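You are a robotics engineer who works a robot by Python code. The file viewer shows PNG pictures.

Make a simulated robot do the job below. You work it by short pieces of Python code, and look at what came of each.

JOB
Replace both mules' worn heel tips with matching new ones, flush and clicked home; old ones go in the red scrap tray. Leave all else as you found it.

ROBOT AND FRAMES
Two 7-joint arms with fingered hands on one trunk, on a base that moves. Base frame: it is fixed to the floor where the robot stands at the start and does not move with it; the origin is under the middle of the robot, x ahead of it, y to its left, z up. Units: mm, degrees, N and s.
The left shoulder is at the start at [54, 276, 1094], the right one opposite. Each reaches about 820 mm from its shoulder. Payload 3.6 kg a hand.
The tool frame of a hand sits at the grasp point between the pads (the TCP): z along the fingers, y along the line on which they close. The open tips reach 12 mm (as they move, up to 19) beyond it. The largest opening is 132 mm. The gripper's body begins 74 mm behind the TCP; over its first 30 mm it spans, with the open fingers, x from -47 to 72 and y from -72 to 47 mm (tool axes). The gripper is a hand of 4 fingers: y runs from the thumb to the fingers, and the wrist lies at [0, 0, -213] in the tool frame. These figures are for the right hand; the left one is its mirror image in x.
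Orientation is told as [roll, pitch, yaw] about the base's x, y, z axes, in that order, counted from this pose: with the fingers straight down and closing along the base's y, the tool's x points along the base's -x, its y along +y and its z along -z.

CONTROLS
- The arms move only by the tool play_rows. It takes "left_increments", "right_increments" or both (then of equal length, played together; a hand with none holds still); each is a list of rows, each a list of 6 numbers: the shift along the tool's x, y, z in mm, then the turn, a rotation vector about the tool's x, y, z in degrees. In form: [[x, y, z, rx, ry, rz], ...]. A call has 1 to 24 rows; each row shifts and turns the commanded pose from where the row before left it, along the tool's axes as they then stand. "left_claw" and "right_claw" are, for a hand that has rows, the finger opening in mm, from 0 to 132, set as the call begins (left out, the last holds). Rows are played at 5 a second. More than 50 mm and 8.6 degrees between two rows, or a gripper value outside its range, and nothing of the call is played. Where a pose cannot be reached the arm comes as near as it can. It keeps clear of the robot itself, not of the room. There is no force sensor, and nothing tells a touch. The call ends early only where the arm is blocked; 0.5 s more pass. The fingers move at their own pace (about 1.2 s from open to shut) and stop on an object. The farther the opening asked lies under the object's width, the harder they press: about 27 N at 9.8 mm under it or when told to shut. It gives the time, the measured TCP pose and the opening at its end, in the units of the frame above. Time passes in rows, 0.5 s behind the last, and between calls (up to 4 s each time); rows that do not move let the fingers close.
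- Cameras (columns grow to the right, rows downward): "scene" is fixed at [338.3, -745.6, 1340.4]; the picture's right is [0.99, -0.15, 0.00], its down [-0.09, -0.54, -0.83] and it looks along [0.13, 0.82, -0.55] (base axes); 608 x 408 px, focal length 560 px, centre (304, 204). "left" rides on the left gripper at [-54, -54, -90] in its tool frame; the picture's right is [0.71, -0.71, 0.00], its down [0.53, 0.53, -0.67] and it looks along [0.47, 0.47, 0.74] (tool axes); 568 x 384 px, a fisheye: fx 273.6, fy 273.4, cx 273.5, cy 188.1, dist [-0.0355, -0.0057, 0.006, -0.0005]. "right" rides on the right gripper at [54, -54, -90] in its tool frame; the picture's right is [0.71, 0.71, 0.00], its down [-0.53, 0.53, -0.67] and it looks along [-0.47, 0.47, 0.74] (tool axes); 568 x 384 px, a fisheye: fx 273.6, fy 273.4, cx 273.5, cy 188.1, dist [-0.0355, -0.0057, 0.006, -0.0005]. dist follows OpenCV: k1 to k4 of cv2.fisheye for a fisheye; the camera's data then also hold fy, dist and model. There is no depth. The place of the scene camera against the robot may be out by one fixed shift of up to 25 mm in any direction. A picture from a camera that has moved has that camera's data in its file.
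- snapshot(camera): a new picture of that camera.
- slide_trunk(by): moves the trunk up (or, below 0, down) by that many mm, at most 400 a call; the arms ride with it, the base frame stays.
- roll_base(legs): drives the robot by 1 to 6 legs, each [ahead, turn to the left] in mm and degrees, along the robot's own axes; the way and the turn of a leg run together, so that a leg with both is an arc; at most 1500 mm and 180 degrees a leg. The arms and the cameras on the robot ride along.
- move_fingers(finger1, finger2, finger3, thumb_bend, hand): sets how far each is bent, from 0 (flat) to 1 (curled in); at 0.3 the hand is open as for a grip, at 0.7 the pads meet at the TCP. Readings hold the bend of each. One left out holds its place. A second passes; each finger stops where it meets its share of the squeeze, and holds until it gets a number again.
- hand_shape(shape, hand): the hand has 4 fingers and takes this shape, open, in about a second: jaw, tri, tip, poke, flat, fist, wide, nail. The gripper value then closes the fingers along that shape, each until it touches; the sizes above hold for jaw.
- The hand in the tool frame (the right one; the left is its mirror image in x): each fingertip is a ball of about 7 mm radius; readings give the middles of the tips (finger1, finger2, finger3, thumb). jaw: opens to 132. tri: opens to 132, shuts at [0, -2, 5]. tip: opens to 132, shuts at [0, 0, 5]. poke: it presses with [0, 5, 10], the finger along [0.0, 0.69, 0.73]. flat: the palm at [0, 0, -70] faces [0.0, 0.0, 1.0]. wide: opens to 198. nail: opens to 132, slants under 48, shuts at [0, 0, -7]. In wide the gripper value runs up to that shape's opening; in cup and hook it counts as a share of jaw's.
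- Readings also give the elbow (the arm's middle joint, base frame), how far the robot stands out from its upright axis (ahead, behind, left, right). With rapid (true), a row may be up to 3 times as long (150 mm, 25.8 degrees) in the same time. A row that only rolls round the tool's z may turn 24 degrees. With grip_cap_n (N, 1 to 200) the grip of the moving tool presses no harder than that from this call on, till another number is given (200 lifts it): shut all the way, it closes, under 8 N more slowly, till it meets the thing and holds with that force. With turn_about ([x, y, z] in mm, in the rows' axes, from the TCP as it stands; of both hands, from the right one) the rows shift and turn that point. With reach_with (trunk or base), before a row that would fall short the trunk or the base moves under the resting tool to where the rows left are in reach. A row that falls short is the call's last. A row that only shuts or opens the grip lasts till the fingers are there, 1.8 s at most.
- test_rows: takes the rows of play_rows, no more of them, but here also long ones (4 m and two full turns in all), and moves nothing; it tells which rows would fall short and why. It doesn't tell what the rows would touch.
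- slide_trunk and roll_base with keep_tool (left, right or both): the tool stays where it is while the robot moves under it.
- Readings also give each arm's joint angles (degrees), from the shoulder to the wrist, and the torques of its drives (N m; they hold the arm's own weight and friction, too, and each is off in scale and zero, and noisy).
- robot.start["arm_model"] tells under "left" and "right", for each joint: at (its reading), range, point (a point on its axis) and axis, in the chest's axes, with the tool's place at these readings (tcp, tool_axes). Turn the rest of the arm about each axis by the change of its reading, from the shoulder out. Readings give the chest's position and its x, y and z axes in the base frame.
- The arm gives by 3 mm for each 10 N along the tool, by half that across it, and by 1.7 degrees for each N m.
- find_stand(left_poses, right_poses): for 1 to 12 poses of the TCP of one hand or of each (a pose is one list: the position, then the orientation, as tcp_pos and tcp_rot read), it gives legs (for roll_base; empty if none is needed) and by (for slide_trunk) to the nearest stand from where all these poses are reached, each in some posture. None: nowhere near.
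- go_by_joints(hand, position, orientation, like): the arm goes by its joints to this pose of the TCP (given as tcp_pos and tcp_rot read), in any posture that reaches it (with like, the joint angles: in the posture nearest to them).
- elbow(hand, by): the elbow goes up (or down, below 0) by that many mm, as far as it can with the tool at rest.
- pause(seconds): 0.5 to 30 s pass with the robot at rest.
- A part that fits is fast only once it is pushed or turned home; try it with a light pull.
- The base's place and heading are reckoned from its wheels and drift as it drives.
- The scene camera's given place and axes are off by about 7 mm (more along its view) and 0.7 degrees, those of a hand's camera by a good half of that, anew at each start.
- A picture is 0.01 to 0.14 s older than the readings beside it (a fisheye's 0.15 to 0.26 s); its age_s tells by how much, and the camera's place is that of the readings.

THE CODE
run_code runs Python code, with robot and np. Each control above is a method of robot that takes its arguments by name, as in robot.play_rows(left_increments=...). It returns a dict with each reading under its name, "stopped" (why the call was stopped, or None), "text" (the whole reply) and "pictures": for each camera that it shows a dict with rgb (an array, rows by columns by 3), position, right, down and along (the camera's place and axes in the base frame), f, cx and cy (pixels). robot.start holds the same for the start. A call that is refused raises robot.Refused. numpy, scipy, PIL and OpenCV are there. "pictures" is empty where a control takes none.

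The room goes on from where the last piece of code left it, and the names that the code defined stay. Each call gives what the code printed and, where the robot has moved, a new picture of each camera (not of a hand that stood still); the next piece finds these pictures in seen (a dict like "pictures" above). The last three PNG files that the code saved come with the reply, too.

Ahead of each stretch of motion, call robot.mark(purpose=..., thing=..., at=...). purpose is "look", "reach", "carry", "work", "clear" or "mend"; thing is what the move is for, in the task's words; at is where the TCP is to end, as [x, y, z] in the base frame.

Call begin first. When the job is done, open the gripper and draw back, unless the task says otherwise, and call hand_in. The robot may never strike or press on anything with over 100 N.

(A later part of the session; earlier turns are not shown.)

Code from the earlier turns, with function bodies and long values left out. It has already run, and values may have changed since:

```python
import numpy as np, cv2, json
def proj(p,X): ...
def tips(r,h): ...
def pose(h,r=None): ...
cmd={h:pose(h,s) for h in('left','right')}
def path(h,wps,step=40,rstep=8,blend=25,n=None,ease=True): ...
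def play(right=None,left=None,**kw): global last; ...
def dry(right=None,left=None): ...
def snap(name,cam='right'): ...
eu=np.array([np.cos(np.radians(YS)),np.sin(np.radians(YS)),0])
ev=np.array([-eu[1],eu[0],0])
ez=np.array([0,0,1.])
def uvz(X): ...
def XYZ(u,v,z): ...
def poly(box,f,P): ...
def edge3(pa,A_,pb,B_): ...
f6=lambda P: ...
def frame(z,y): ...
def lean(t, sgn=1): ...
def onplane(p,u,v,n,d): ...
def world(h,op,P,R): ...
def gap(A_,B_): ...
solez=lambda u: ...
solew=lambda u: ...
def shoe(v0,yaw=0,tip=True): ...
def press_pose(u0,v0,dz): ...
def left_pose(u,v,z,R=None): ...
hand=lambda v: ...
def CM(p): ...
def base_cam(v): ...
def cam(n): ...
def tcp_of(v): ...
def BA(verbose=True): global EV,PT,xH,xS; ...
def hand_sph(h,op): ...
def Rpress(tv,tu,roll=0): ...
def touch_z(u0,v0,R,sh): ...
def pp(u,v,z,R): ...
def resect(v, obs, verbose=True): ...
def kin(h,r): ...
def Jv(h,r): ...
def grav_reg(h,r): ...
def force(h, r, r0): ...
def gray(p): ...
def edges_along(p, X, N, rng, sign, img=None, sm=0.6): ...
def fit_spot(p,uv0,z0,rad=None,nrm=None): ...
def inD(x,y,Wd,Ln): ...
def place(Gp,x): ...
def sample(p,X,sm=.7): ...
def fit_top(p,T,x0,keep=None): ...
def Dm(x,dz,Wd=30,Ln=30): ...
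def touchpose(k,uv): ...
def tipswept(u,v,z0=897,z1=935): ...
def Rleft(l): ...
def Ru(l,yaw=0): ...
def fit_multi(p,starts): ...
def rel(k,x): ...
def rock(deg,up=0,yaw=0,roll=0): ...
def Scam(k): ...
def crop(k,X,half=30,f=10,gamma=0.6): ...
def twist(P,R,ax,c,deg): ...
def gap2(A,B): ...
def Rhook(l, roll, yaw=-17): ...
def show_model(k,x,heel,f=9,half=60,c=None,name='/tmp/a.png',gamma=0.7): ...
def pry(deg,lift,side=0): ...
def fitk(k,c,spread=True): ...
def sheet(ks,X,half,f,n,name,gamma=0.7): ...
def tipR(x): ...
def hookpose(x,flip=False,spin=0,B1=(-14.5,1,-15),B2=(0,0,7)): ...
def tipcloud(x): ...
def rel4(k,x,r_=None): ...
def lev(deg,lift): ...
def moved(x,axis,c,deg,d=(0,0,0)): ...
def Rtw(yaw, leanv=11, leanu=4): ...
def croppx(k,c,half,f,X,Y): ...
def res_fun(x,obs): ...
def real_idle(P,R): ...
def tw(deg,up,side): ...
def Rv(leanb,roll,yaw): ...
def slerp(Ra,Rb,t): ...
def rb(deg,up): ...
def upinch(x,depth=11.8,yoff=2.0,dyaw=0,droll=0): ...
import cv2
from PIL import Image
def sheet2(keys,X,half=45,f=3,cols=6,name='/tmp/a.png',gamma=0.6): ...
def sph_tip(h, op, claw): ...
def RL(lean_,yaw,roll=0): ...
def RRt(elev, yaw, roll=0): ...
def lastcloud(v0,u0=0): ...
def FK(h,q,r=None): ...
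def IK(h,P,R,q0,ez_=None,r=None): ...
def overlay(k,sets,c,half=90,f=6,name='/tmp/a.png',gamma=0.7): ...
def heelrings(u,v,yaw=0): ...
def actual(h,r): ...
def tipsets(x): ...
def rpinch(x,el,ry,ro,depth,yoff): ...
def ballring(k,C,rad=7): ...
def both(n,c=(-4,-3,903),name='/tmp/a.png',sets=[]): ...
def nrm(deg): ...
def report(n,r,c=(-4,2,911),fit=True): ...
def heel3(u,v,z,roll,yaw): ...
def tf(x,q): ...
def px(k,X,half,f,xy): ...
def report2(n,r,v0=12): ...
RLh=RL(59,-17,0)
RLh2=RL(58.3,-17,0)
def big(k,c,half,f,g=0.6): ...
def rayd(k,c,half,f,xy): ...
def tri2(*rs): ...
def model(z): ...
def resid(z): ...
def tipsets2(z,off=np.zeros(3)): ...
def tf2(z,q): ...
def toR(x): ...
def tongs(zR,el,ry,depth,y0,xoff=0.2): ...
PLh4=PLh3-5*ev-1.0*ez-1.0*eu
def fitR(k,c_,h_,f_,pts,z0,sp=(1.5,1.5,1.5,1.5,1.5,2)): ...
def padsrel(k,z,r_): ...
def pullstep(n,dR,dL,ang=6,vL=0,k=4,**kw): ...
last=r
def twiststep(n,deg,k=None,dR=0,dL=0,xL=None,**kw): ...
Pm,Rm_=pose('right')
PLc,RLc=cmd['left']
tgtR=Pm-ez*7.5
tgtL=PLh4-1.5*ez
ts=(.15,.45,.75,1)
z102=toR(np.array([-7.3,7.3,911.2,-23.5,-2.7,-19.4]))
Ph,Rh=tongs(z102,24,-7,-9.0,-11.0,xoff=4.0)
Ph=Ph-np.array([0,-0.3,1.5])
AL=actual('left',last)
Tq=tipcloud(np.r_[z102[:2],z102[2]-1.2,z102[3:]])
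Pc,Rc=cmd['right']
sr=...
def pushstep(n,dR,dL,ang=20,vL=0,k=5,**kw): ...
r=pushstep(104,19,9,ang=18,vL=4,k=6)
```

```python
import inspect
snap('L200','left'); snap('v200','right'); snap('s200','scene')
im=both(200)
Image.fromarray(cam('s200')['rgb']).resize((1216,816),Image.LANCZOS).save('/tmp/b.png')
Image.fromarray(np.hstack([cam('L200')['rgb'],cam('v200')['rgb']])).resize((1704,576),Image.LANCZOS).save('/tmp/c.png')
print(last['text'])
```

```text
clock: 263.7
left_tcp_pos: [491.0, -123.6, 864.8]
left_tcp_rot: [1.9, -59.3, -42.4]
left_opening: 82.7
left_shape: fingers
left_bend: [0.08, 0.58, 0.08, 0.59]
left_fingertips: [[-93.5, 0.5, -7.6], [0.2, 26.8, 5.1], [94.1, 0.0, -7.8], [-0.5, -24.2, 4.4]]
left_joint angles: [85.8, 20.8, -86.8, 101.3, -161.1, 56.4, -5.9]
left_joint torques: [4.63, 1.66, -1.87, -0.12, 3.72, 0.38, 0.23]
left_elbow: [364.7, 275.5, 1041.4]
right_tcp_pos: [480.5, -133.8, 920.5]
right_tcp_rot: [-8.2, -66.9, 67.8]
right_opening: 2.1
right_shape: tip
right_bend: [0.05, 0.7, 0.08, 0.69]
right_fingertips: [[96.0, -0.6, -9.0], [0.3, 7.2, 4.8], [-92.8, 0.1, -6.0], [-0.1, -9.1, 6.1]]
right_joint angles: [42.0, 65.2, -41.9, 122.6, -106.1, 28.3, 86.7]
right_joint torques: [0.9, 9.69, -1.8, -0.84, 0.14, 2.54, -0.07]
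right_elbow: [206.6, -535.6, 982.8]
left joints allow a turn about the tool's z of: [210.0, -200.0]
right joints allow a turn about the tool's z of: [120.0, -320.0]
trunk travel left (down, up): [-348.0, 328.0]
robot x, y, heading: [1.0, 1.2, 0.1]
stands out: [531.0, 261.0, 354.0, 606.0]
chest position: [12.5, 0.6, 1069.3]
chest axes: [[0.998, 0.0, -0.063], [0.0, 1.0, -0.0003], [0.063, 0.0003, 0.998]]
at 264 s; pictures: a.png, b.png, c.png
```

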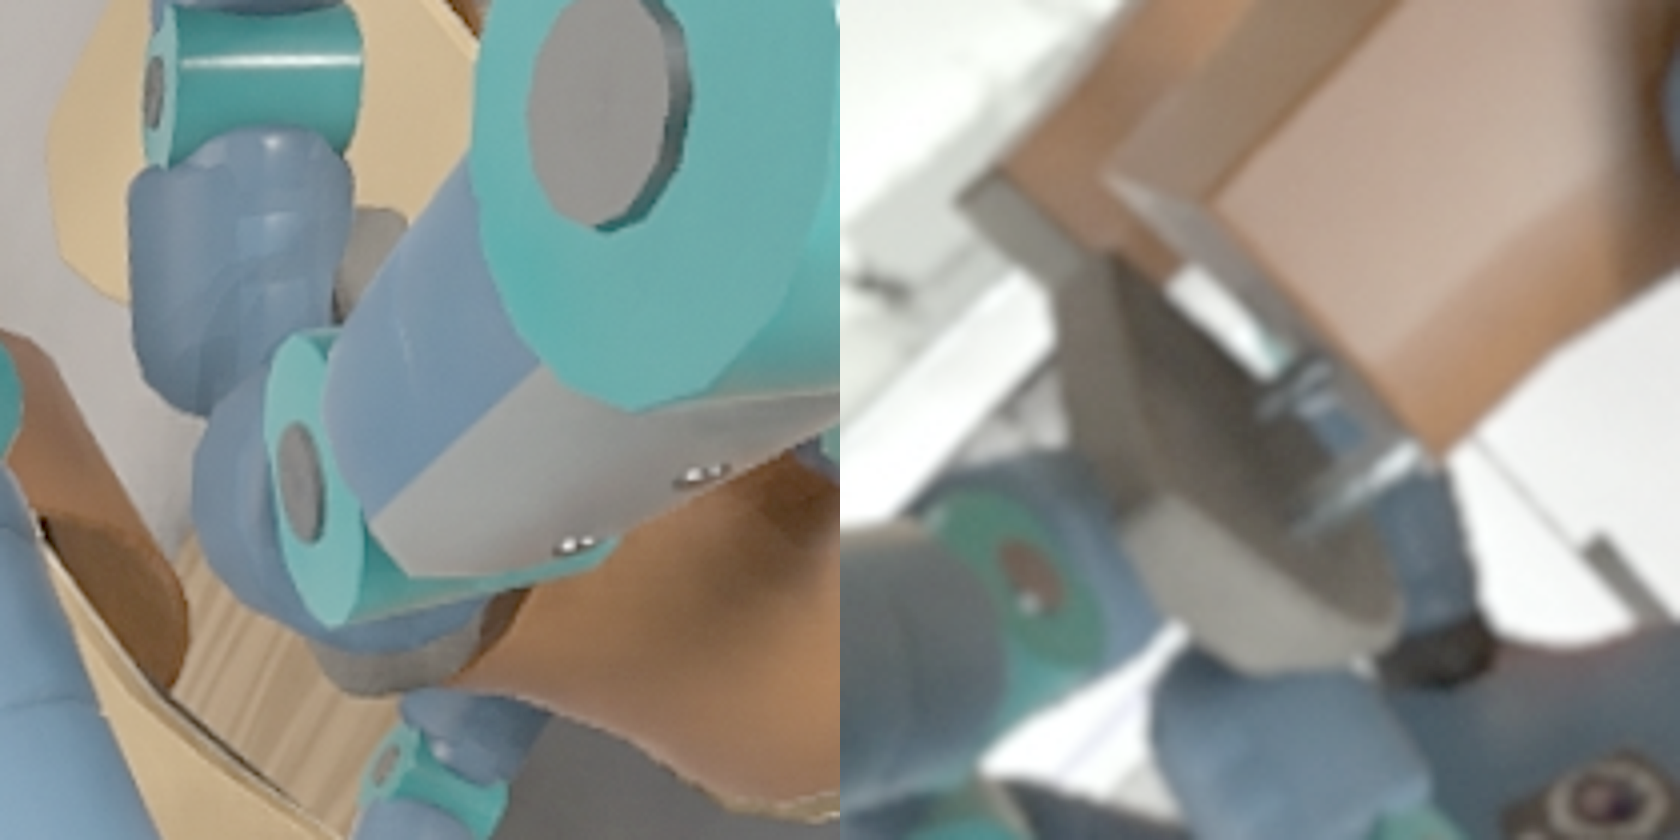

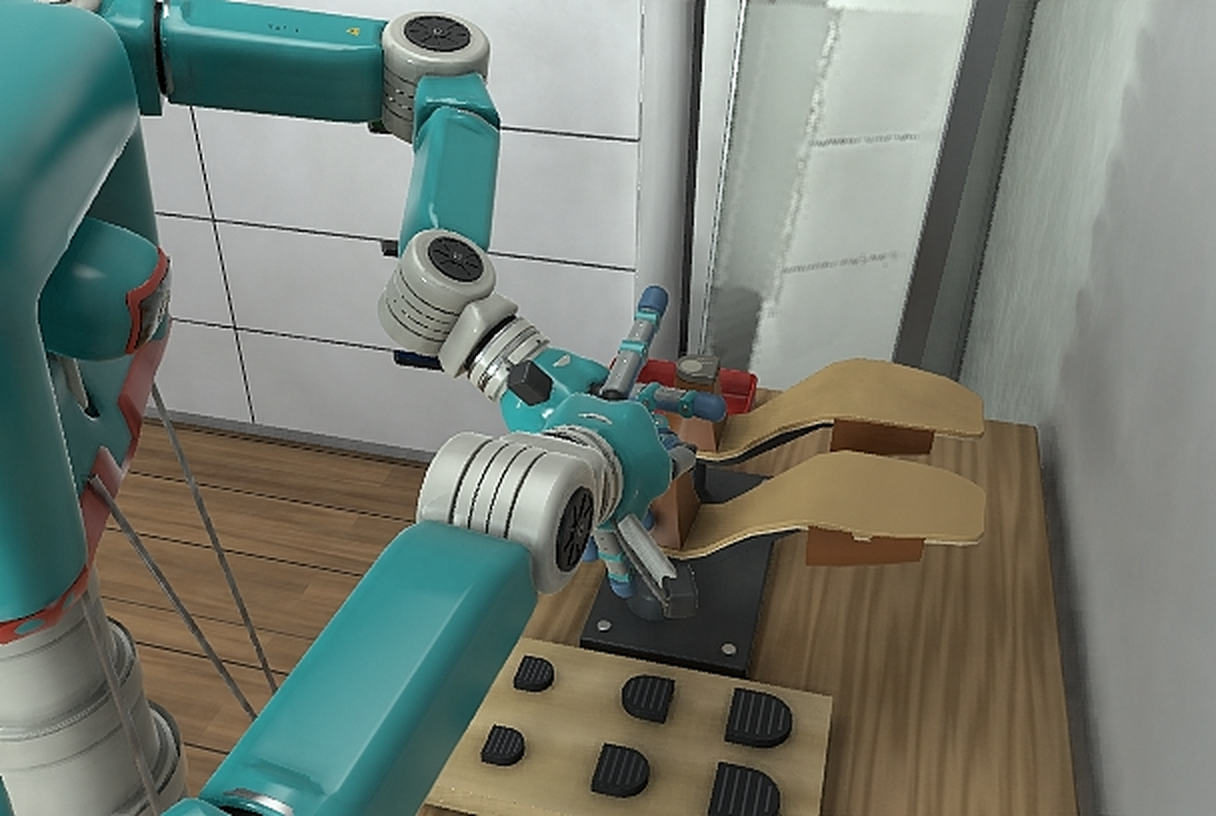

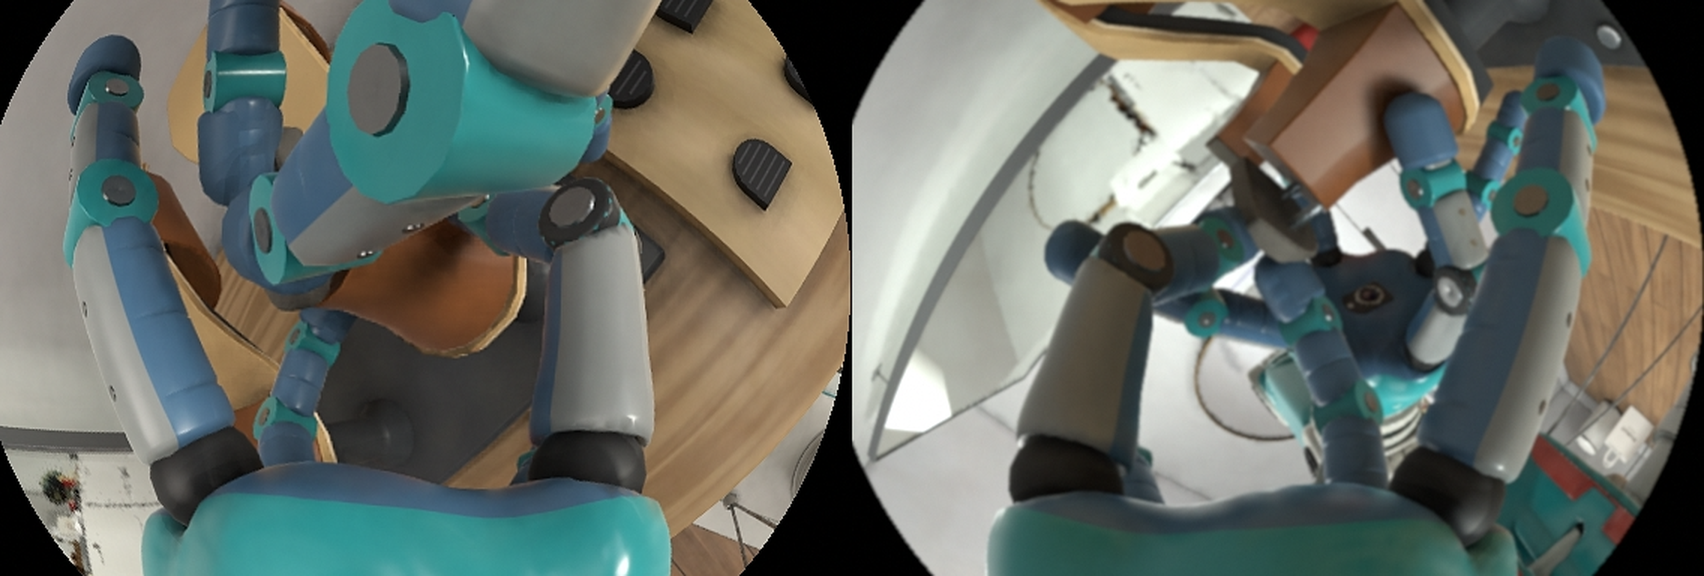

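```python
def rect(k,c,half_mm=30,n=900,gamma=0.6,up=None,rgb=None):
    # upright perspective view towards c from picture k
    p=cam(k); C=np.array(p['position'],float); X=XYZ(*c); d=X-C; d/=np.linalg.norm(d)
    upv=ez if up is None else up
    rt=np.cross(d,upv); rt/=np.linalg.norm(rt); dn=np.cross(d,rt)
    g=np.linspace(-half_mm,half_mm,n); A,B=np.meshgrid(g,g)
    P=X+A.reshape(-1,1)*rt+B.reshape(-1,1)*dn
    q=np.array(proj(p,P)).reshape(-1,2).astype(np.float32)
    src=p['rgb'] if rgb is None else rgb
    im=cv2.remap(src,q[:,0].reshape(n,n),q[:,1].reshape(n,n),cv2.INTER_CUBIC)
    return (255*(np.clip(im,0,255)/255.)**gamma).astype(np.uint8)
acc=[np.array(robot.snapshot(camera='right')['pictures']['right']['rgb'],float) for i in range(6)]
avg=np.mean(acc,0).astype(np.float32)
im=rect('v200',(-4,2,903),28,1000,0.55,rgb=avg); Image.fromarray(im).save('/tmp/a.png')
print(uvz(np.array(cam('v200')['position'])))
```

```text
[  31.4 -118.   910. ]
at 264 s; pictures: a.png
```

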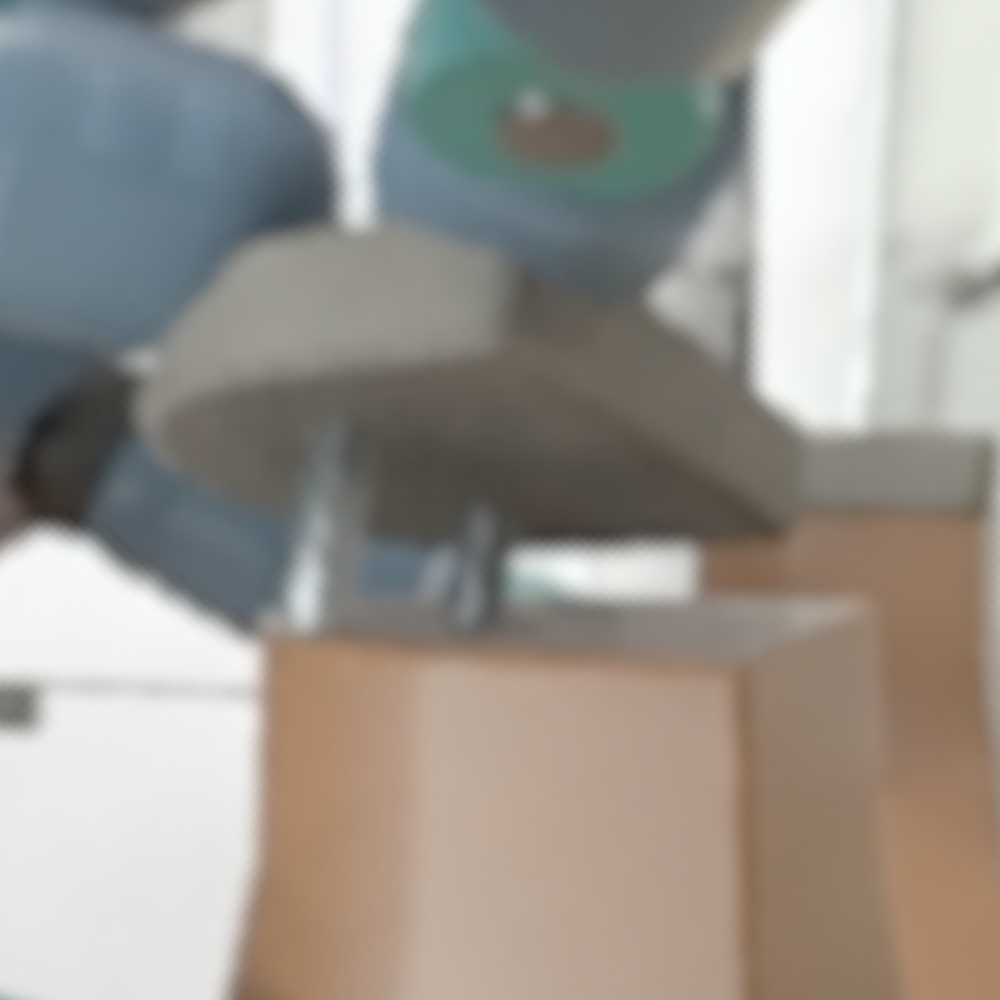

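```python
r=pushstep(105,13,6,ang=20,vL=1)
def avgpic(camn,n=4): return np.mean([np.array(robot.snapshot(camera=camn)['pictures'][camn]['rgb'],float) for i in range(n)],0).astype(np.float32)
im=rect('v105',(-4,2,903),28,900,0.55,rgb=avgpic('right')); Image.fromarray(im).save('/tmp/b.png')
```

```text
t 265.0 stopped None
right pos [478.5, -135.5, 920.3] rot [-9.3, -68.4, 69.0] open 2.4 cmd [ 477.8 -140.6  894.9]
  tips [[96.0, -0.6, -9.0], [0.3, 7.2, 4.8], [-92.8, 0.1, -6.0], [-0.6, -7.6, 5.4]] bend [0.05, 0.7, 0.08, 0.69]
  q [41.0, 65.3, -41.8, 122.2, -105.1, 26.3, 84.7] tq [-5.7, 13.27, -8.3, -3.23, -0.1, 5.78, -0.3] elbow [206.1, -536.0, 979.1]
left pos [490.6, -123.1, 864.3] rot [2.1, -60.0, -42.6] open 82.7 cmd [ 492.6 -120.4  849.7]
  tips [[-93.5, 0.5, -7.6], [0.2, 26.8, 5.1], [94.1, 0.0, -7.8], [-0.5, -24.2, 4.4]] bend [0.08, 0.58, 0.08, 0.59]
  q [85.2, 20.8, -86.9, 101.2, -162.2, 56.3, -5.6] tq [0.49, 1.95, -6.32, 0.38, 5.85, 0.4, 0.23] elbow [365.5, 272.9, 1039.6]
Rtips [[-17.6, -6.6, 917.8], [-2.8, -7.2, 919.3]] Ltips [[6.9, 29.0, 862.1], [-8.1, -19.7, 862.1]] FL [-11.3   5.3 -26.8] FR [ -2.4 -12.8 -26.9]
err L [-0.7 -3.3 14.6] err R [-1.5  4.9 25.4]
at 265 s; pictures: scene, a.png, b.png
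```

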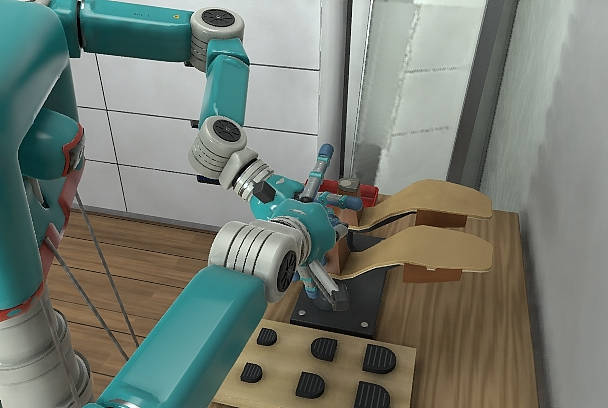

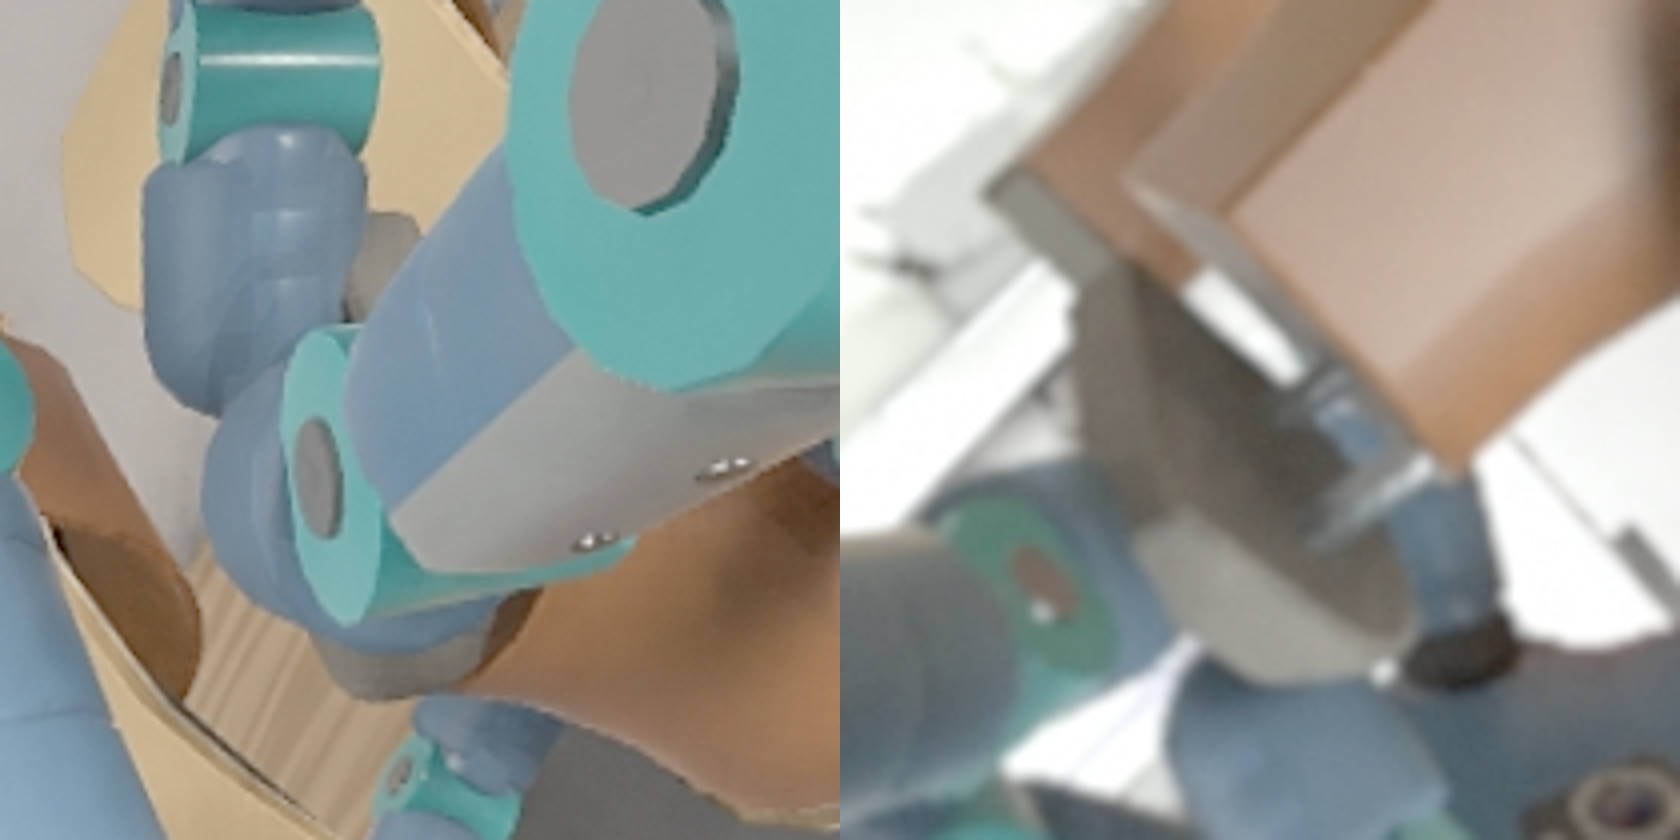

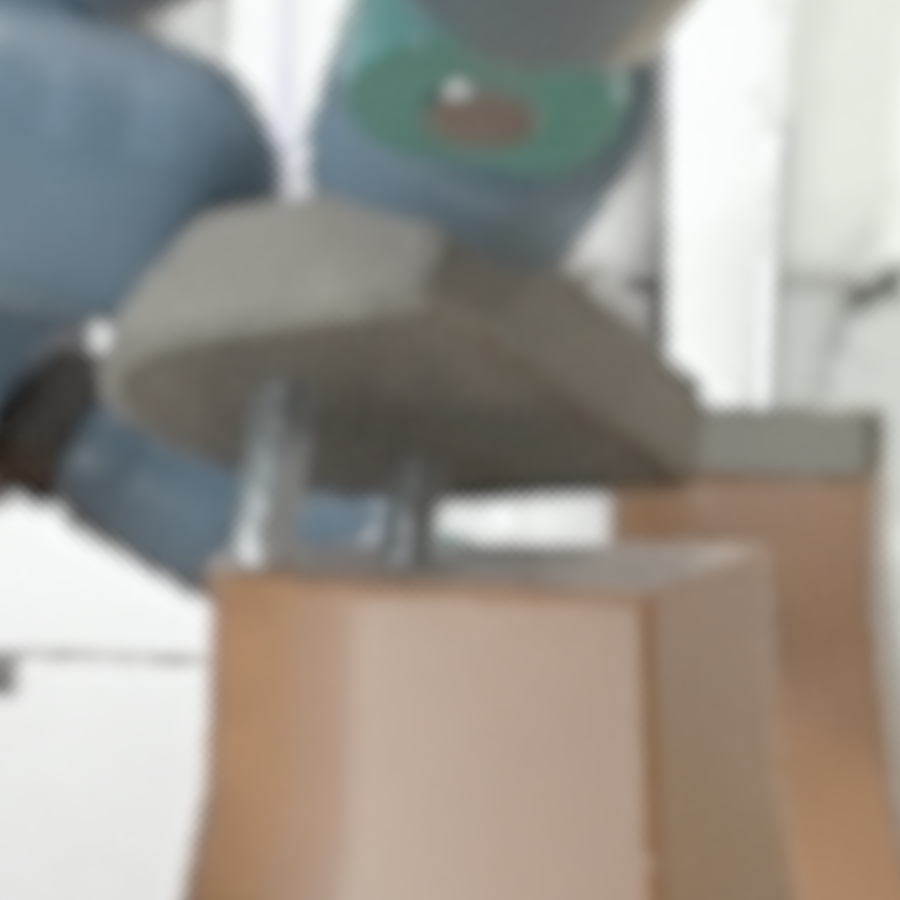

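```python
print([j['range'] for j in robot.start['arm_model']['right']['joints']] if 'joints' in robot.start['arm_model']['right'] else robot.start['arm_model']['right'])
print(PLh4,uvz(PLh4))
```

```text
{'at': [82.65, 91.02, -38.0, 114.91, -59.79, 115.24, 143.74], 'range': [[-66.0, 170.0], [-23.0, 147.0], [-147.0, 147.0], [2.0, 144.0], [-164.0, 164.0], [-115.0, 115.0], [-172.0, 172.0]], 'point': [[19.0, -214.5, 1.5], [38.9, -277.4, 18.2], [64.7, -364.3, 41.6], [145.0, -556.1, 114.5], [207.4, -508.9, 171.2], [306.6, -366.2, 261.5], [310.2, -366.1, 206.6]], 'axis': [[-0.0003, -0.9553, 0.2956], [-0.127, -0.2931, -0.9476], [0.276, -0.9281, 0.2501], [-0.6726, -0.0006, 0.74], [0.5066, 0.7287, 0.461], [-0.8047, 0.5916, -0.0509], [0.0642, 0.0015, -0.9979]], 'slides': [False, False, False, False, False, False, False], 'tcp': [320.3, -365.9, 49.1], 'tool_axes': [[-0.9979, 0.0001, -0.0642], [0.0, 1.0, 0.0015], [0.0642, 0.0015, -0.9979]]}
[ 490.5479773  -124.92945898  866.17519037] [ -4.3   2.9 866.2]
at 265 s; pictures: none, as the robot has not moved
```

```python
zR=np.array([-9,4,911,-22,-3.6,-18.])
def diag(zR,A,B,el,yaw):
    a,b=tf2(zR,A),tf2(zR,B); y=(a-b)/np.linalg.norm(a-b)
    z=RRt(el,yaw)[:,2]; z=z-(z@y)*y; z/=np.linalg.norm(z)
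    R=np.c_[np.cross(y,z),y,z]
    return (a+b)/2-5*z,R,np.linalg.norm(a-b)-14
A_=(-10,-3,-14);B_=(10,-5,7)
print(uvz(tf2(zR,A_)),uvz(tf2(zR,B_)))
q0=last['right_joint angles']
SN=shoe(5,0,False); SN[:,:3]+=-2.5*eu; SFar=shoe(125,3,True)
LA=actual('left',last)
for el in (5,15,25):
  for yaw in (10,0,-10,-20,-30):
    P,R,op=diag(zR,A_,B_,el,yaw)
    z=R[:,2]; 
    W_=world('right',[170,op,170,op],P,R)
    P2,R2=twist(P,R,ev,XYZ(-2,8,897),35)
    print(el,yaw,'true el/yaw',np.round([np.degrees(np.arcsin(-z[2])),np.degrees(np.arctan2(-z@eu,z@ev))]),'op',round(op,1),IK('right',P,R,q0)[:2],IK('right',P2,R2,q0)[:2],'shoe',gap2(W_,SN),'L',gap2(W_,LA),'zmin',round((W_[:,2]-W_[:,3]).min()))
```

```text
[-19.4  -1.  897.9] [ -1.1  -0.6 920.5]
5 10 true el/yaw [-2.  4.] op 15.1 (array([  50.9,   66.3,  -69.7,  106.6, -149.5,  -27.3,   77.2]), 0.0) (array([  52.5,   66.4,  -72.5,  106. , -140.7,  -29. ,  104.1]), 0.0) shoe (-4.2, 8, 567, [50.0, -22.0, 860.0]) L (-25.3, 39, 82, [-76.0, -38.0, 963.0]) zmin 844
5 0 true el/yaw [ 3. -2.] op 15.1 (array([  48.6,   68.2,  -65.8,  113.5, -140.9,  -14.8,   69. ]), 0.0) (array([ 22.2,  41. , -18.8, 109.4, -74.5,  37.3,  20.4]), 0.0) shoe (-3.2, 29, 2333, [-16.0, -1.0, 897.0]) L (-22.0, 38, 82, [-76.0, -38.0, 963.0]) zmin 845
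5 -10 true el/yaw [ 7. -8.] op 15.1 (array([  40.4,   66.2,  -53.6,  119.5, -131.4,    1.4,   57.5]), 0.0) (array([ 28.6,  52.3, -28.6, 113.8, -81.7,  29.3,  35.6]), 0.0) shoe (-3.2, 29, 2333, [-16.0, -1.0, 897.0]) L (-21.6, 36, 82, [-76.0, -38.0, 963.0]) zmin 847
5 -20 true el/yaw [ 12. -14.] op 15.1 (array([  32.5,   60.1,  -40.8,  124.7, -139.5,   19.7,   61.7]), 0.0) (array([ 39.6,  62.8, -41.9, 117.5, -93.1,  23.5,  56.1]), 0.0) shoe (-3.2, 29, 2333, [-16.0, -1.0, 897.0]) L (-20.7, 34, 82, [-76.0, -38.0, 963.0]) zmin 850
5 -30 true el/yaw [ 17. -21.] op 15.1 (array([  32.7,   57. ,  -38.7,  129.4, -149.8,   34.8,   71.1]), 0.0) (array([  46.4,   65. ,  -45.9,  120.1, -105.5,   30.3,   73.3]), 0.0) shoe (-3.2, 29, 2333, [-16.0, -1.0, 897.0]) L (-22.0, 32, 82, [-76.0, -38.0, 963.0]) zmin 854
15 10 true el/yaw [ 2. -1.] op 15.1 (array([  49.2,   68.1,  -66.7,  112.5, -142.4,  -16.8,   70.5]), 0.0) (array([ 21.5,  39.4, -17.6, 108.7, -73.6,  38.5,  18.4]), 0.0) shoe (-3.2, 29, 2333, [-16.0, -1.0, 897.0]) L (-22.8, 38, 82, [-76.0, -38.0, 963.0]) zmin 844
15 0 true el/yaw [ 7. -7.] op 15.1 (array([  42.5,   67.1,  -56.6,  118.6, -132.3,   -2. ,   59.1]), 0.0) (array([ 27.1,  50.3, -26.6, 113. , -80.3,  30.7,  32.6]), 0.0) shoe (-3.2, 29, 2333, [-16.0, -1.0, 897.0]) L (-21.6, 36, 82, [-76.0, -38.0, 963.0]) zmin 846
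15 -10 true el/yaw [ 11. -13.] op 15.1 (array([  33.3,   61.2,  -42.4,  123.6, -137. ,   16.1,   59.7]), 0.0) (array([ 37.1,  61.1, -39.2, 116.8, -90.1,  24. ,  51.2]), 0.0) shoe (-3.2, 29, 2333, [-16.0, -1.0, 897.0]) L (-21.5, 34, 82, [-76.0, -38.0, 963.0]) zmin 849
15 -20 true el/yaw [ 16. -19.] op 15.1 (array([  32.1,   57.6,  -38.6,  128.2, -147.2,   30.7,   68.5]), 0.0) (array([  45. ,   65. ,  -45.7,  119.5, -102.9,   27.4,   69.7]), 0.0) shoe (-3.2, 29, 2333, [-16.0, -1.0, 897.0]) L (-20.8, 33, 82, [-76.0, -38.0, 963.0]) zmin 852
15 -30 true el/yaw [ 21. -26.] op 15.1 (array([  35.4,   55.9,  -40.2,  132. , -154.8,   44.4,   76.8]), 0.0) (array([  49.7,   64.5,  -46.4,  121.2, -109.5,   37.6,   79.8]), 0.0) shoe (-3.2, 29, 2333, [-16.0, -1.0, 897.0]) L (-23.4, 31, 82, [-76.0, -38.0, 963.0]) zmin 857
25 10 true el/yaw [ 6. -7.] op 15.1 (array([  43.1,   67.3,  -57.5,  118.3, -132.8,   -3. ,   59.7]), 0.0) (array([ 26.7,  49.6, -26. , 112.8, -79.9,  31.1,  31.7]), 0.0) shoe (-3.2, 29, 2333, [-16.0, -1.0, 897.0]) L (-21.5, 36, 82, [-76.0, -38.0, 963.0]) zmin 846
25 0 true el/yaw [ 11. -12.] op 15.1 (array([  33.9,   61.7,  -43.3,  123.1, -135.8,   14.4,   58.9]), 0.0) (array([ 35.9,  60.1, -37.8, 116.4, -88.8,  24.5,  49. ]), 0.0) shoe (-3.2, 29, 2333, [-16.0, -1.0, 897.0]) L (-21.7, 34, 82, [-76.0, -38.0, 963.0]) zmin 848
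25 -10 true el/yaw [ 15. -18.] op 15.1 (array([  32. ,   58. ,  -38.8,  127.4, -145.6,   28.3,   67. ]), 0.0) (array([  44.2,   64.9,  -45.4,  119.2, -101.1,   25.9,   67.2]), 0.0) shoe (-3.2, 29, 2333, [-16.0, -1.0, 897.0]) L (-21.3, 33, 82, [-76.0, -38.0, 963.0]) zmin 852
25 -20 true el/yaw [ 19. -24.] op 15.1 (array([  34.2,   56.2,  -39.5,  131.1, -153.2,   40.8,   74.8]), 0.0) (array([  48.4,   64.7,  -46.1,  120.8, -108.3,   34.9,   77.7]), 0.0) shoe (-3.2, 29, 2333, [-16.0, -1.0, 897.0]) L (-21.8, 32, 82, [-76.0, -38.0, 963.0]) zmin 856
25 -30 true el/yaw [ 23. -31.] op 15.1 (array([  39.1,   55. ,  -43. ,  133.9, -158.1,   53.5,   81.7]), 0.0) (array([  53.4,   63.7,  -47.5,  121.7, -111.4,   44.6,   84.2]), 0.0) shoe (-3.2, 29, 2333, [-16.0, -1.0, 897.0]) L (-25.3, 30, 82, [-76.0, -38.0, 963.0]) zmin 861
at 265 s; pictures: none, as the robot has not moved
```

```python
A_=(-9,-7,-14);B_=(10,-10,7)
print(uvz(tf2(zR,A_)),uvz(tf2(zR,B_)))
P,R,op=diag(zR,A_,B_,22,-15)
WR=np.vstack([world('right',[178,op,178,op],*twist(P,R,ev,XYZ(-2,8,897),a)) for a in (0,15,30,45)])
print('shoe',gap2(WR,SN),gap2(WR,SFar))
qL=last['left_joint angles']
for (u,v,z,le,ya) in [(-110,20,870,58,-17),(-110,50,870,58,-25),(-100,60,870,55,-35),(-120,40,880,55,-25),(-90,70,875,55,-40),(-130,40,870,58,-20)]:
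    Rl=RL(le,ya); Pl=XYZ(u,v,z)
    for ops in ([178,70,178,70],[60,60,60,60]):
        Wl=world('left',ops,Pl,Rl)
        c=Pl+Rl@np.array([-54,-54,-90.]); d=XYZ(-7,4,908)-c; al=Rl@np.array([.47,.47,.74])
        print((u,v,z,le,ya),ops[0],gap2(Wl,WR)[0],gap2(Wl,SFar)[0],IK('left',Pl,Rl,qL)[0],'cam',uvz(c).round(),round(np.linalg.norm(d)),round(np.degrees(np.arccos(d@al/np.linalg.norm(d)))))
```

```text
[-19.7  -4.8 899.5] [ -2.6  -5.  922.3]
shoe (-0.9, 29, 2333, [-16.0, -1.0, 897.0]) (109.1, 29, 2161, [-3.0, 109.0, 882.0])
(-110, 20, 870, 58, -17) 178 -7.4 83.7 [  82.5   28.4  -88.   125.7 -165.2   71.6   -0.3] cam [-171.  -18.  964.] 175 40
(-110, 20, 870, 58, -17) 60 23.2 87.8 [  82.5   28.4  -88.   125.7 -165.2   71.6   -0.3] cam [-171.  -18.  964.] 175 40
(-110, 50, 870, 58, -25) 178 0.5 65.0 [  82.2   38.6  -89.3  127.3 -165.1   56.3   -6. ] cam [-176.   21.  964.] 179 43
(-110, 50, 870, 58, -25) 60 31.3 68.7 [  82.2   38.6  -89.3  127.3 -165.1   56.3   -6. ] cam [-176.   21.  964.] 179 43
(-100, 60, 870, 55, -35) 178 6.7 49.4 [  88.5   43.4  -93.8  122.5 -156.9   37.7  -13.7] cam [-166.   40.  966.] 173 43
(-100, 60, 870, 55, -35) 60 30.3 53.5 [  88.5   43.4  -93.8  122.5 -156.9   37.7  -13.7] cam [-166.   40.  966.] 173 43
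(-120, 40, 880, 55, -25) 178 -11.8 81.2 [  85.8   37.3  -88.6  128.9 -158.6   59.2   -6.2] cam [-182.    9.  976.] 187 41
(-120, 40, 880, 55, -25) 60 26.0 85.0 [  85.8   37.3  -88.6  128.9 -158.6   59.2   -6.2] cam [-182.    9.  976.] 187 41
(-90, 70, 875, 55, -40) 178 15.1 39.5 [  93.4   45.4  -98.6  118.8 -155.    26.4  -15.6] cam [-158.   56.  971.] 171 42
(-90, 70, 875, 55, -40) 60 33.4 43.2 [  93.4   45.4  -98.6  118.8 -155.    26.4  -15.6] cam [-158.   56.  971.] 171 42
(-130, 40, 870, 58, -20) 178 -2.5 88.4 [  81.2   34.5  -89.   131.2 -166.9   68.4   -1.7] cam [-193.    6.  964.] 194 44
(-130, 40, 870, 58, -20) 60 42.1 91.9 [  81.2   34.5  -89.   131.2 -166.9   68.4   -1.7] cam [-193.    6.  964.] 194 44
at 265 s; pictures: none, as the robot has not moved
```

```python
LA=world('left',[178,38,178,36],PLh4-ez*1.5,RLh)
def gapfull(A,B):
    D=np.linalg.norm(A[:,None,:3]-B[None,:,:3],axis=2)-A[:,None,3]-B[None,:,3]
    out=[]
    for nm,sl in (('f1',slice(0,15)),('f2',slice(15,30)),('f3',slice(30,45)),('th',slice(45,60)),('body',slice(60,None))):
        d=D[sl]; i=np.unravel_index(np.argmin(d),d.shape); out.append((nm,round(float(d.min())),int(i[1])))
    return out
for el,yaw in ((10,10),(15,0),(22,0),(22,-10),(30,0),(30,10),(40,10)):
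    P,R,op=diag(zR,A_,B_,el,yaw)
    z=R[:,2]
    print(el,yaw,np.round([np.degrees(np.arcsin(-z[2])),np.degrees(np.arctan2(-z@eu,z@ev))]),IK('right',P,R,q0)[0])
    for a in (0,20,40):
        Wr=world('right',[178,op,50,op],*twist(P,R,ev,XYZ(-2,8,897),a))
        print('   ',a,gapfull(Wr,LA),gap2(Wr[:15],SN)[0])
```

```text
10 10 [-1.  1.] [  48.2   67.4  -66.7  109.9 -146.8  -22.9   71.7]
    0 [('f1', 41, 59), ('f2', -9, 52), ('f3', 2, 1), ('th', 6, 6), ('body', 41, 49)] 0.1
    20 [('f1', 31, 59), ('f2', -5, 51), ('f3', -4, 3), ('th', 9, 7), ('body', 41, 49)] 2.9
    40 [('f1', 21, 59), ('f2', 2, 49), ('f3', -9, 6), ('th', 15, 7), ('body', 43, 49)] 6.0
15 0 [ 5. -8.] [  39.4   66.6  -53.8  119.1 -133.9   -2.3   57.2]
    0 [('f1', 43, 59), ('f2', -10, 51), ('f3', -8, 82), ('th', 6, 6), ('body', 29, 82)] 7.8
    20 [('f1', 34, 59), ('f2', -5, 49), ('f3', -10, 3), ('th', 8, 7), ('body', 32, 82)] 10.2
    40 [('f1', 26, 59), ('f2', 7, 49), ('f3', -14, 6), ('th', 14, 8), ('body', 36, 82)] 12.7
22 0 [  8. -11.] [  33.2   62.9  -44.5  122.2 -135.3    8.6   56. ]
    0 [('f1', 44, 59), ('f2', -11, 51), ('f3', -11, 82), ('th', 5, 6), ('body', 22, 82)] 11.7
    20 [('f1', 36, 59), ('f2', -4, 49), ('f3', -12, 3), ('th', 8, 7), ('body', 26, 82)] 14.0
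    40 [('f1', 28, 59), ('f2', 9, 49), ('f3', -15, 6), ('th', 14, 8), ('body', 31, 82)] 16.1
22 -10 [ 12. -17.] [  29.3   57.9  -37.4  127.1 -145.7   24.1   63.6]
    0 [('f1', 46, 59), ('f2', -13, 49), ('f3', -14, 82), ('th', 5, 6), ('body', 10, 82)] 20.9
    20 [('f1', 39, 59), ('f2', -2, 49), ('f3', -14, 3), ('th', 6, 8), ('body', 15, 82)] 21.7
    40 [('f1', 32, 59), ('f2', 13, 48), ('f3', -15, 6), ('th', 11, 11), ('body', 23, 82)] 22.8
30 0 [ 11. -16.] [  29.7   58.9  -38.4  125.8 -142.9   20.2   61.3]
    0 [('f1', 46, 59), ('f2', -12, 49), ('f3', -12, 82), ('th', 5, 6), ('body', 13, 82)] 18.2
    20 [('f1', 38, 59), ('f2', -3, 49), ('f3', -14, 3), ('th', 7, 8), ('body', 19, 82)] 19.4
    40 [('f1', 31, 59), ('f2', 12, 49), ('f3', -15, 6), ('th', 12, 11), ('body', 25, 82)] 20.8
30 10 [  7. -10.] [  35.4   64.4  -47.8  121.  -133.8    4.5   55.5]
    0 [('f1', 44, 59), ('f2', -11, 51), ('f3', -10, 82), ('th', 5, 6), ('body', 24, 82)] 10.0
    20 [('f1', 35, 59), ('f2', -4, 49), ('f3', -11, 3), ('th', 8, 7), ('body', 28, 82)] 12.6
    40 [('f1', 27, 59), ('f2', 8, 49), ('f3', -14, 6), ('th', 14, 8), ('body', 33, 82)] 14.8
40 10 [ 12. -17.] [  29.4   58.3  -37.7  126.6 -144.7   22.6   62.7]
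    0 [('f1', 46, 59), ('f2', -13, 49), ('f3', -13, 82), ('th', 5, 6), ('body', 12, 82)] 19.9
    20 [('f1', 39, 59), ('f2', -2, 49), ('f3', -14, 3), ('th', 7, 8), ('body', 17, 82)] 20.8
    40 [('f1', 32, 59), ('f2', 12, 49), ('f3', -15, 6), ('th', 12, 11), ('body', 24, 82)] 22.0
at 265 s; pictures: none, as the robot has not moved
```

```python
Pc,Rc=cmd['right']
Pup=Pc+nrm(20)*31
robot.mark(purpose='clear',thing='jammed old tip and heel, pressure taken off',at=Pup.round(1).tolist())
ts=np.cumsum([.5,1,1,.5])/3
PLc,RLc=cmd['left']
r=play(right=[(Pc+(Pup-Pc)*t,Rc) for t in ts],left=[(PLc+(PLh4-ez*1.5-PLc)*t,slerp(RLc,RLh,t)) for t in ts])
report(106,r,fit=False)
Rpk=RL(55,-40); Ppk=XYZ(-95,70,875)
sq=[cmd['left']]*2+path('left',[[*XYZ(-58,18,872),RL(57,-22)],[*Ppk,Rpk]],step=30,rstep=7,blend=20)
for P_,R_ in sq: 
    Wl=world('left',[178,72,178,72],P_,R_); print(uvz(P_).round(),gap2(Wl,SN)[0],gap2(Wl,actual('right',r))[0])
print(dry(left=sq))
```

```text
t 266.3 stopped None
right pos [482.1, -129.3, 926.2] rot [-6.4, -65.7, 66.1] open 3.3 cmd [ 482.1 -130.9  924. ]
  tips [[96.0, -0.6, -9.0], [-0.5, 12.2, 7.4], [-92.8, 0.1, -6.0], [-0.6, -7.6, 5.4]] bend [0.05, 0.66, 0.08, 0.69]
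  q [44.1, 65.0, -42.1, 122.7, -106.2, 30.7, 89.0] tq [7.58, 7.69, 4.85, 0.43, -0.07, -0.53, -0.09] elbow [215.6, -531.1, 989.4]
left pos [490.5, -123.4, 866.1] rot [1.0, -59.2, -41.3] open 82.6 cmd [ 490.5 -124.9  864.7]
  tips [[-93.5, 0.5, -7.6], [0.2, 26.8, 5.1], [94.1, 0.0, -7.8], [-0.5, -24.2, 4.4]] bend [0.08, 0.58, 0.08, 0.59]
  q [85.7, 20.9, -86.5, 101.9, -161.0, 57.1, -5.7] tq [9.26, -0.91, 4.86, 1.78, 0.26, -0.93, 0.0] elbow [364.5, 276.2, 1044.2]
Rtips [[-21.5, 3.6, 923.1], [-2.1, -0.2, 924.9]] Ltips [[6.7, 28.8, 863.6], [-7.9, -20.1, 864.1]] FL [-2.1 -3.9 -4.5] FR [ 0.6  2.4 -0.7]
err L [-0.7  1.4  1.4] err R [-0.7  1.4  2.2]
[ -4.   3. 865.] 9.4 -5.3
[ -4.   3. 865.] 9.4 -5.3
[-17.   6. 866.] 13.0 4.0
[-42.  14. 870.] 25.4 10.7
[-62.  26. 872.] 42.6 16.8
[-76.  43. 873.] 55.6 23.7
[-89.  61. 874.] 64.4 37.3
[-95.  70. 875.] 70.4 45.6
True
at 266 s; pictures: scene, right, a.png
```

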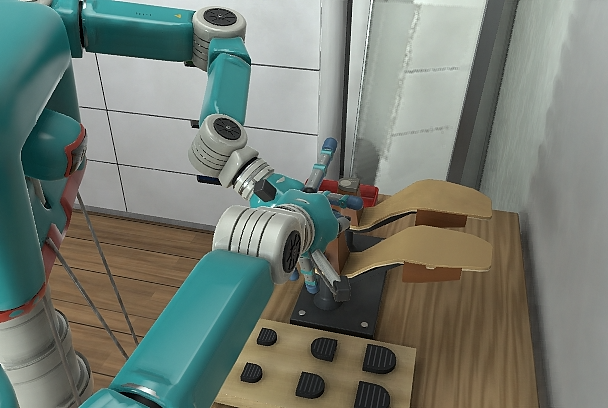

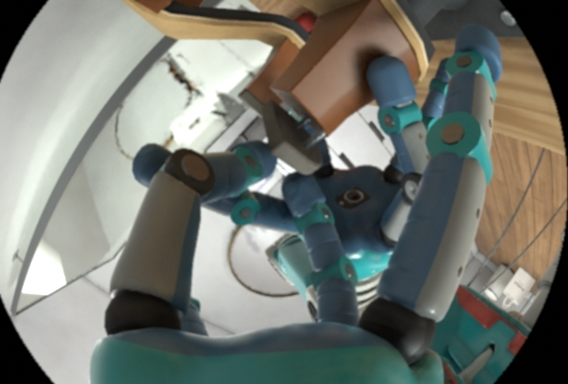

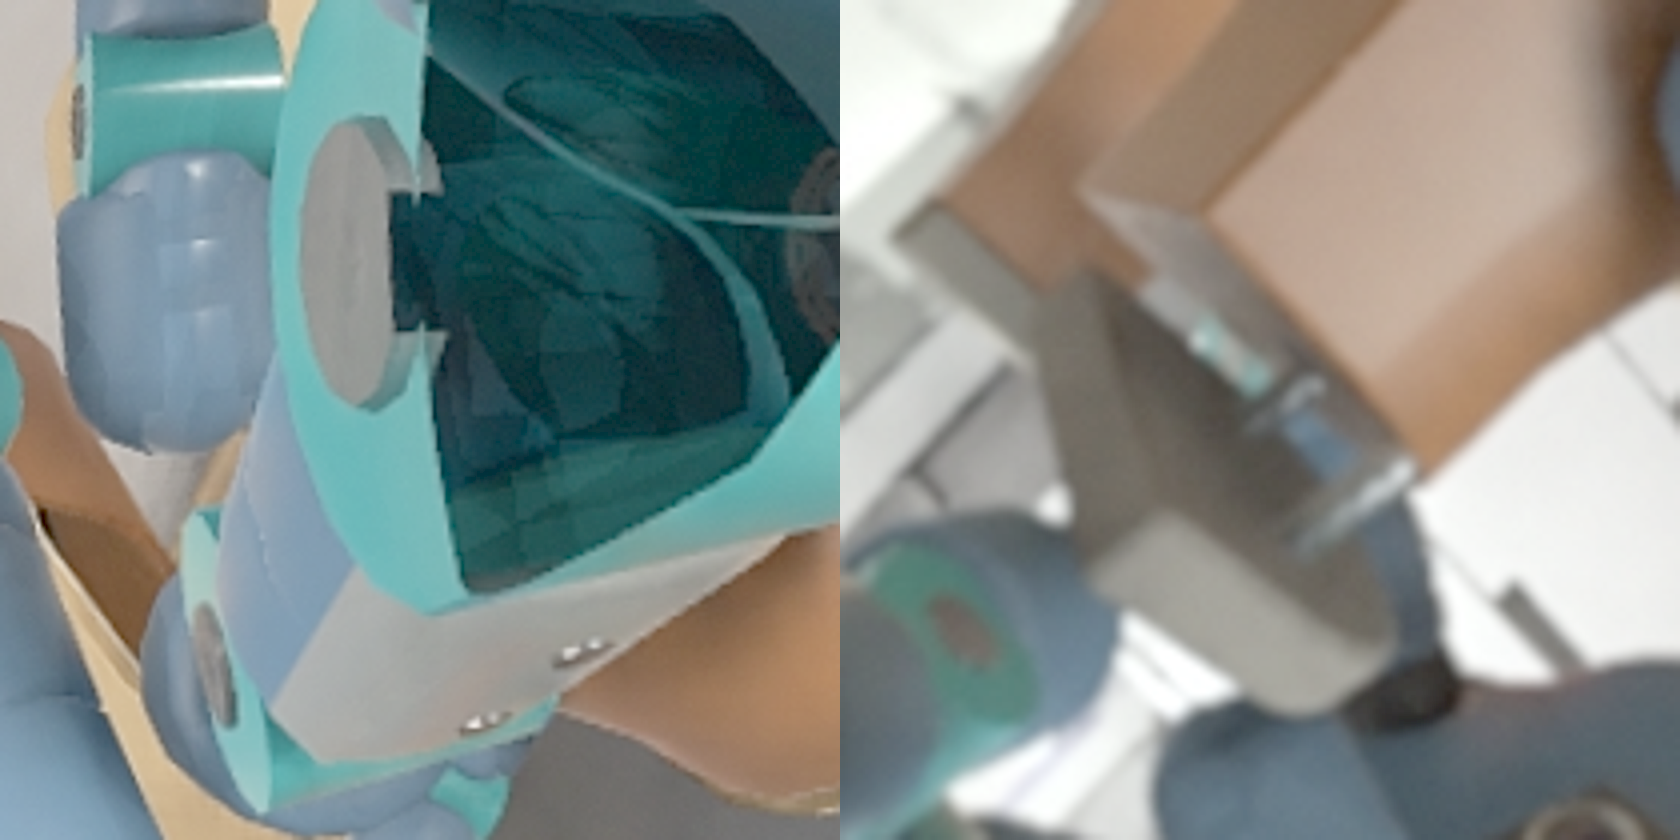

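```python
P,R,op=diag(zR,A_,B_,24,-12)
Ppre=P-R[:,2]*30
Pc,Rc=cmd['right']
sr=path('right',[[*(Pc-Rc[:,2]*20-ev*6),slerp(Rc,R,0.25)],[*Ppre,R]],step=15,rstep=7.5,blend=8)
sr=[cmd['right']]*1+sr
sl=sq+[sq[-1]]*(len(sr)-len(sq))
print(len(sr),len(sl))
TP=np.c_[[tf2(zR,(x,y,z)) for x in np.linspace(-14,15,8) for y in np.linspace(-15,15,8) for z in (0,-7) if x>0 or np.hypot(x,y)<16]]; TP=np.c_[TP,np.zeros(len(TP))]
for (P_,R_),(Pl,Rl) in zip(sr,sl):
    Wr=world('right',[178,42,178,42],P_,R_); Wl=world('left',[178,72,178,72],Pl,Rl)
    print(uvz(P_).round(),gap2(Wr,SN)[0],gap2(Wr,TP)[0],gap2(Wr,Wl)[:3])
print(dry(right=sr,left=sl))
```

```text
9 9
[-10.  -6. 924.] 20.2 8.5 (-5.6, 18, 82)
[-10. -13. 926.] 24.0 10.6 (-3.0, 19, 82)
[-12. -26. 931.] 31.0 17.6 (9.9, 59, 13)
[-13. -31. 930.] 31.7 21.1 (19.0, 59, 14)
[-15. -32. 928.] 30.2 20.9 (35.0, 59, 14)
[-18. -34. 925.] 29.4 21.1 (36.7, 44, 9)
[-20. -35. 923.] 29.2 21.4 (39.6, 44, 11)
[-22. -36. 920.] 29.4 22.1 (42.3, 44, 13)
[-23. -37. 919.] 29.4 22.7 (43.5, 44, 12)
True
at 266 s; pictures: scene
```

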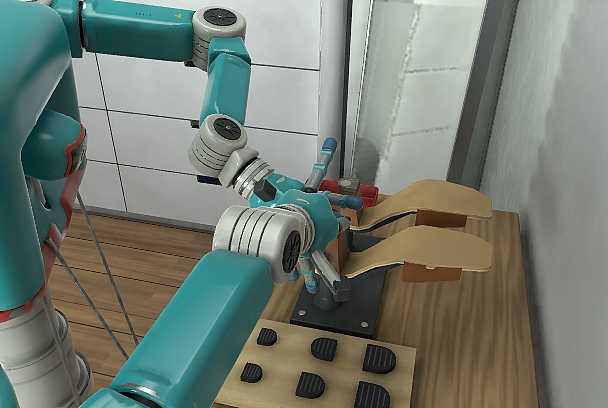

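```python
sr=sr[1:]+[sr[-1]]
robot.mark(purpose='mend',thing='jammed old tip: stand-off for a levering grip',at=Ppre.round(1).tolist())
r=play(right=sr,left=sl,left_claw=72)
snap('L107','left'); snap('v107','right')
a=rect('L107',(-6,4,903),30,800,0.6,rgb=avgpic('left')); b=rect('v107',(-6,4,903),30,800,0.55,rgb=avgpic('right'))
Image.fromarray(np.hstack([a,b])).save('/tmp/a.png')
print(uvz(cam('L107')['position']),uvz(cam('v107')['position']))
```

```text
t 268.4 stopped None
right pos [456.5, -155.0, 920.1] rot [-73.2, -33.1, 126.9] open 2.2 cmd [ 457.6 -153.8  919.2]
  tips [[96.0, -0.6, -9.0], [0.2, 9.0, 6.2], [-92.8, 0.1, -6.0], [0.3, -7.6, 6.5]] bend [0.05, 0.69, 0.08, 0.69]
  q [25.6, 63.3, -33.9, 133.9, -149.1, 27.5, 69.4] tq [5.92, 7.81, 4.5, 1.47, -0.18, -0.44, -0.01] elbow [152.8, -543.6, 939.8]
left pos [432.6, -25.9, 875.8] rot [0.3, -55.1, -64.0] open 71.7 cmd [435.  -26.7 875. ]
  tips [[-96.2, 0.0, -8.1], [0.2, 41.6, 5.9], [95.9, 0.1, -8.9], [0.0, -41.8, 4.9]] bend [0.05, 0.48, 0.06, 0.48]
  q [87.4, 46.7, -92.2, 121.3, -150.7, 30.7, -24.0] tq [11.29, 1.96, 5.27, -0.16, -0.23, -0.22, 0.03] elbow [342.3, 403.0, 1095.7]
[-166.5   58.   968.3] [  16.8 -141.4  955.3]
at 270 s; pictures: scene, right, left, a.png
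```

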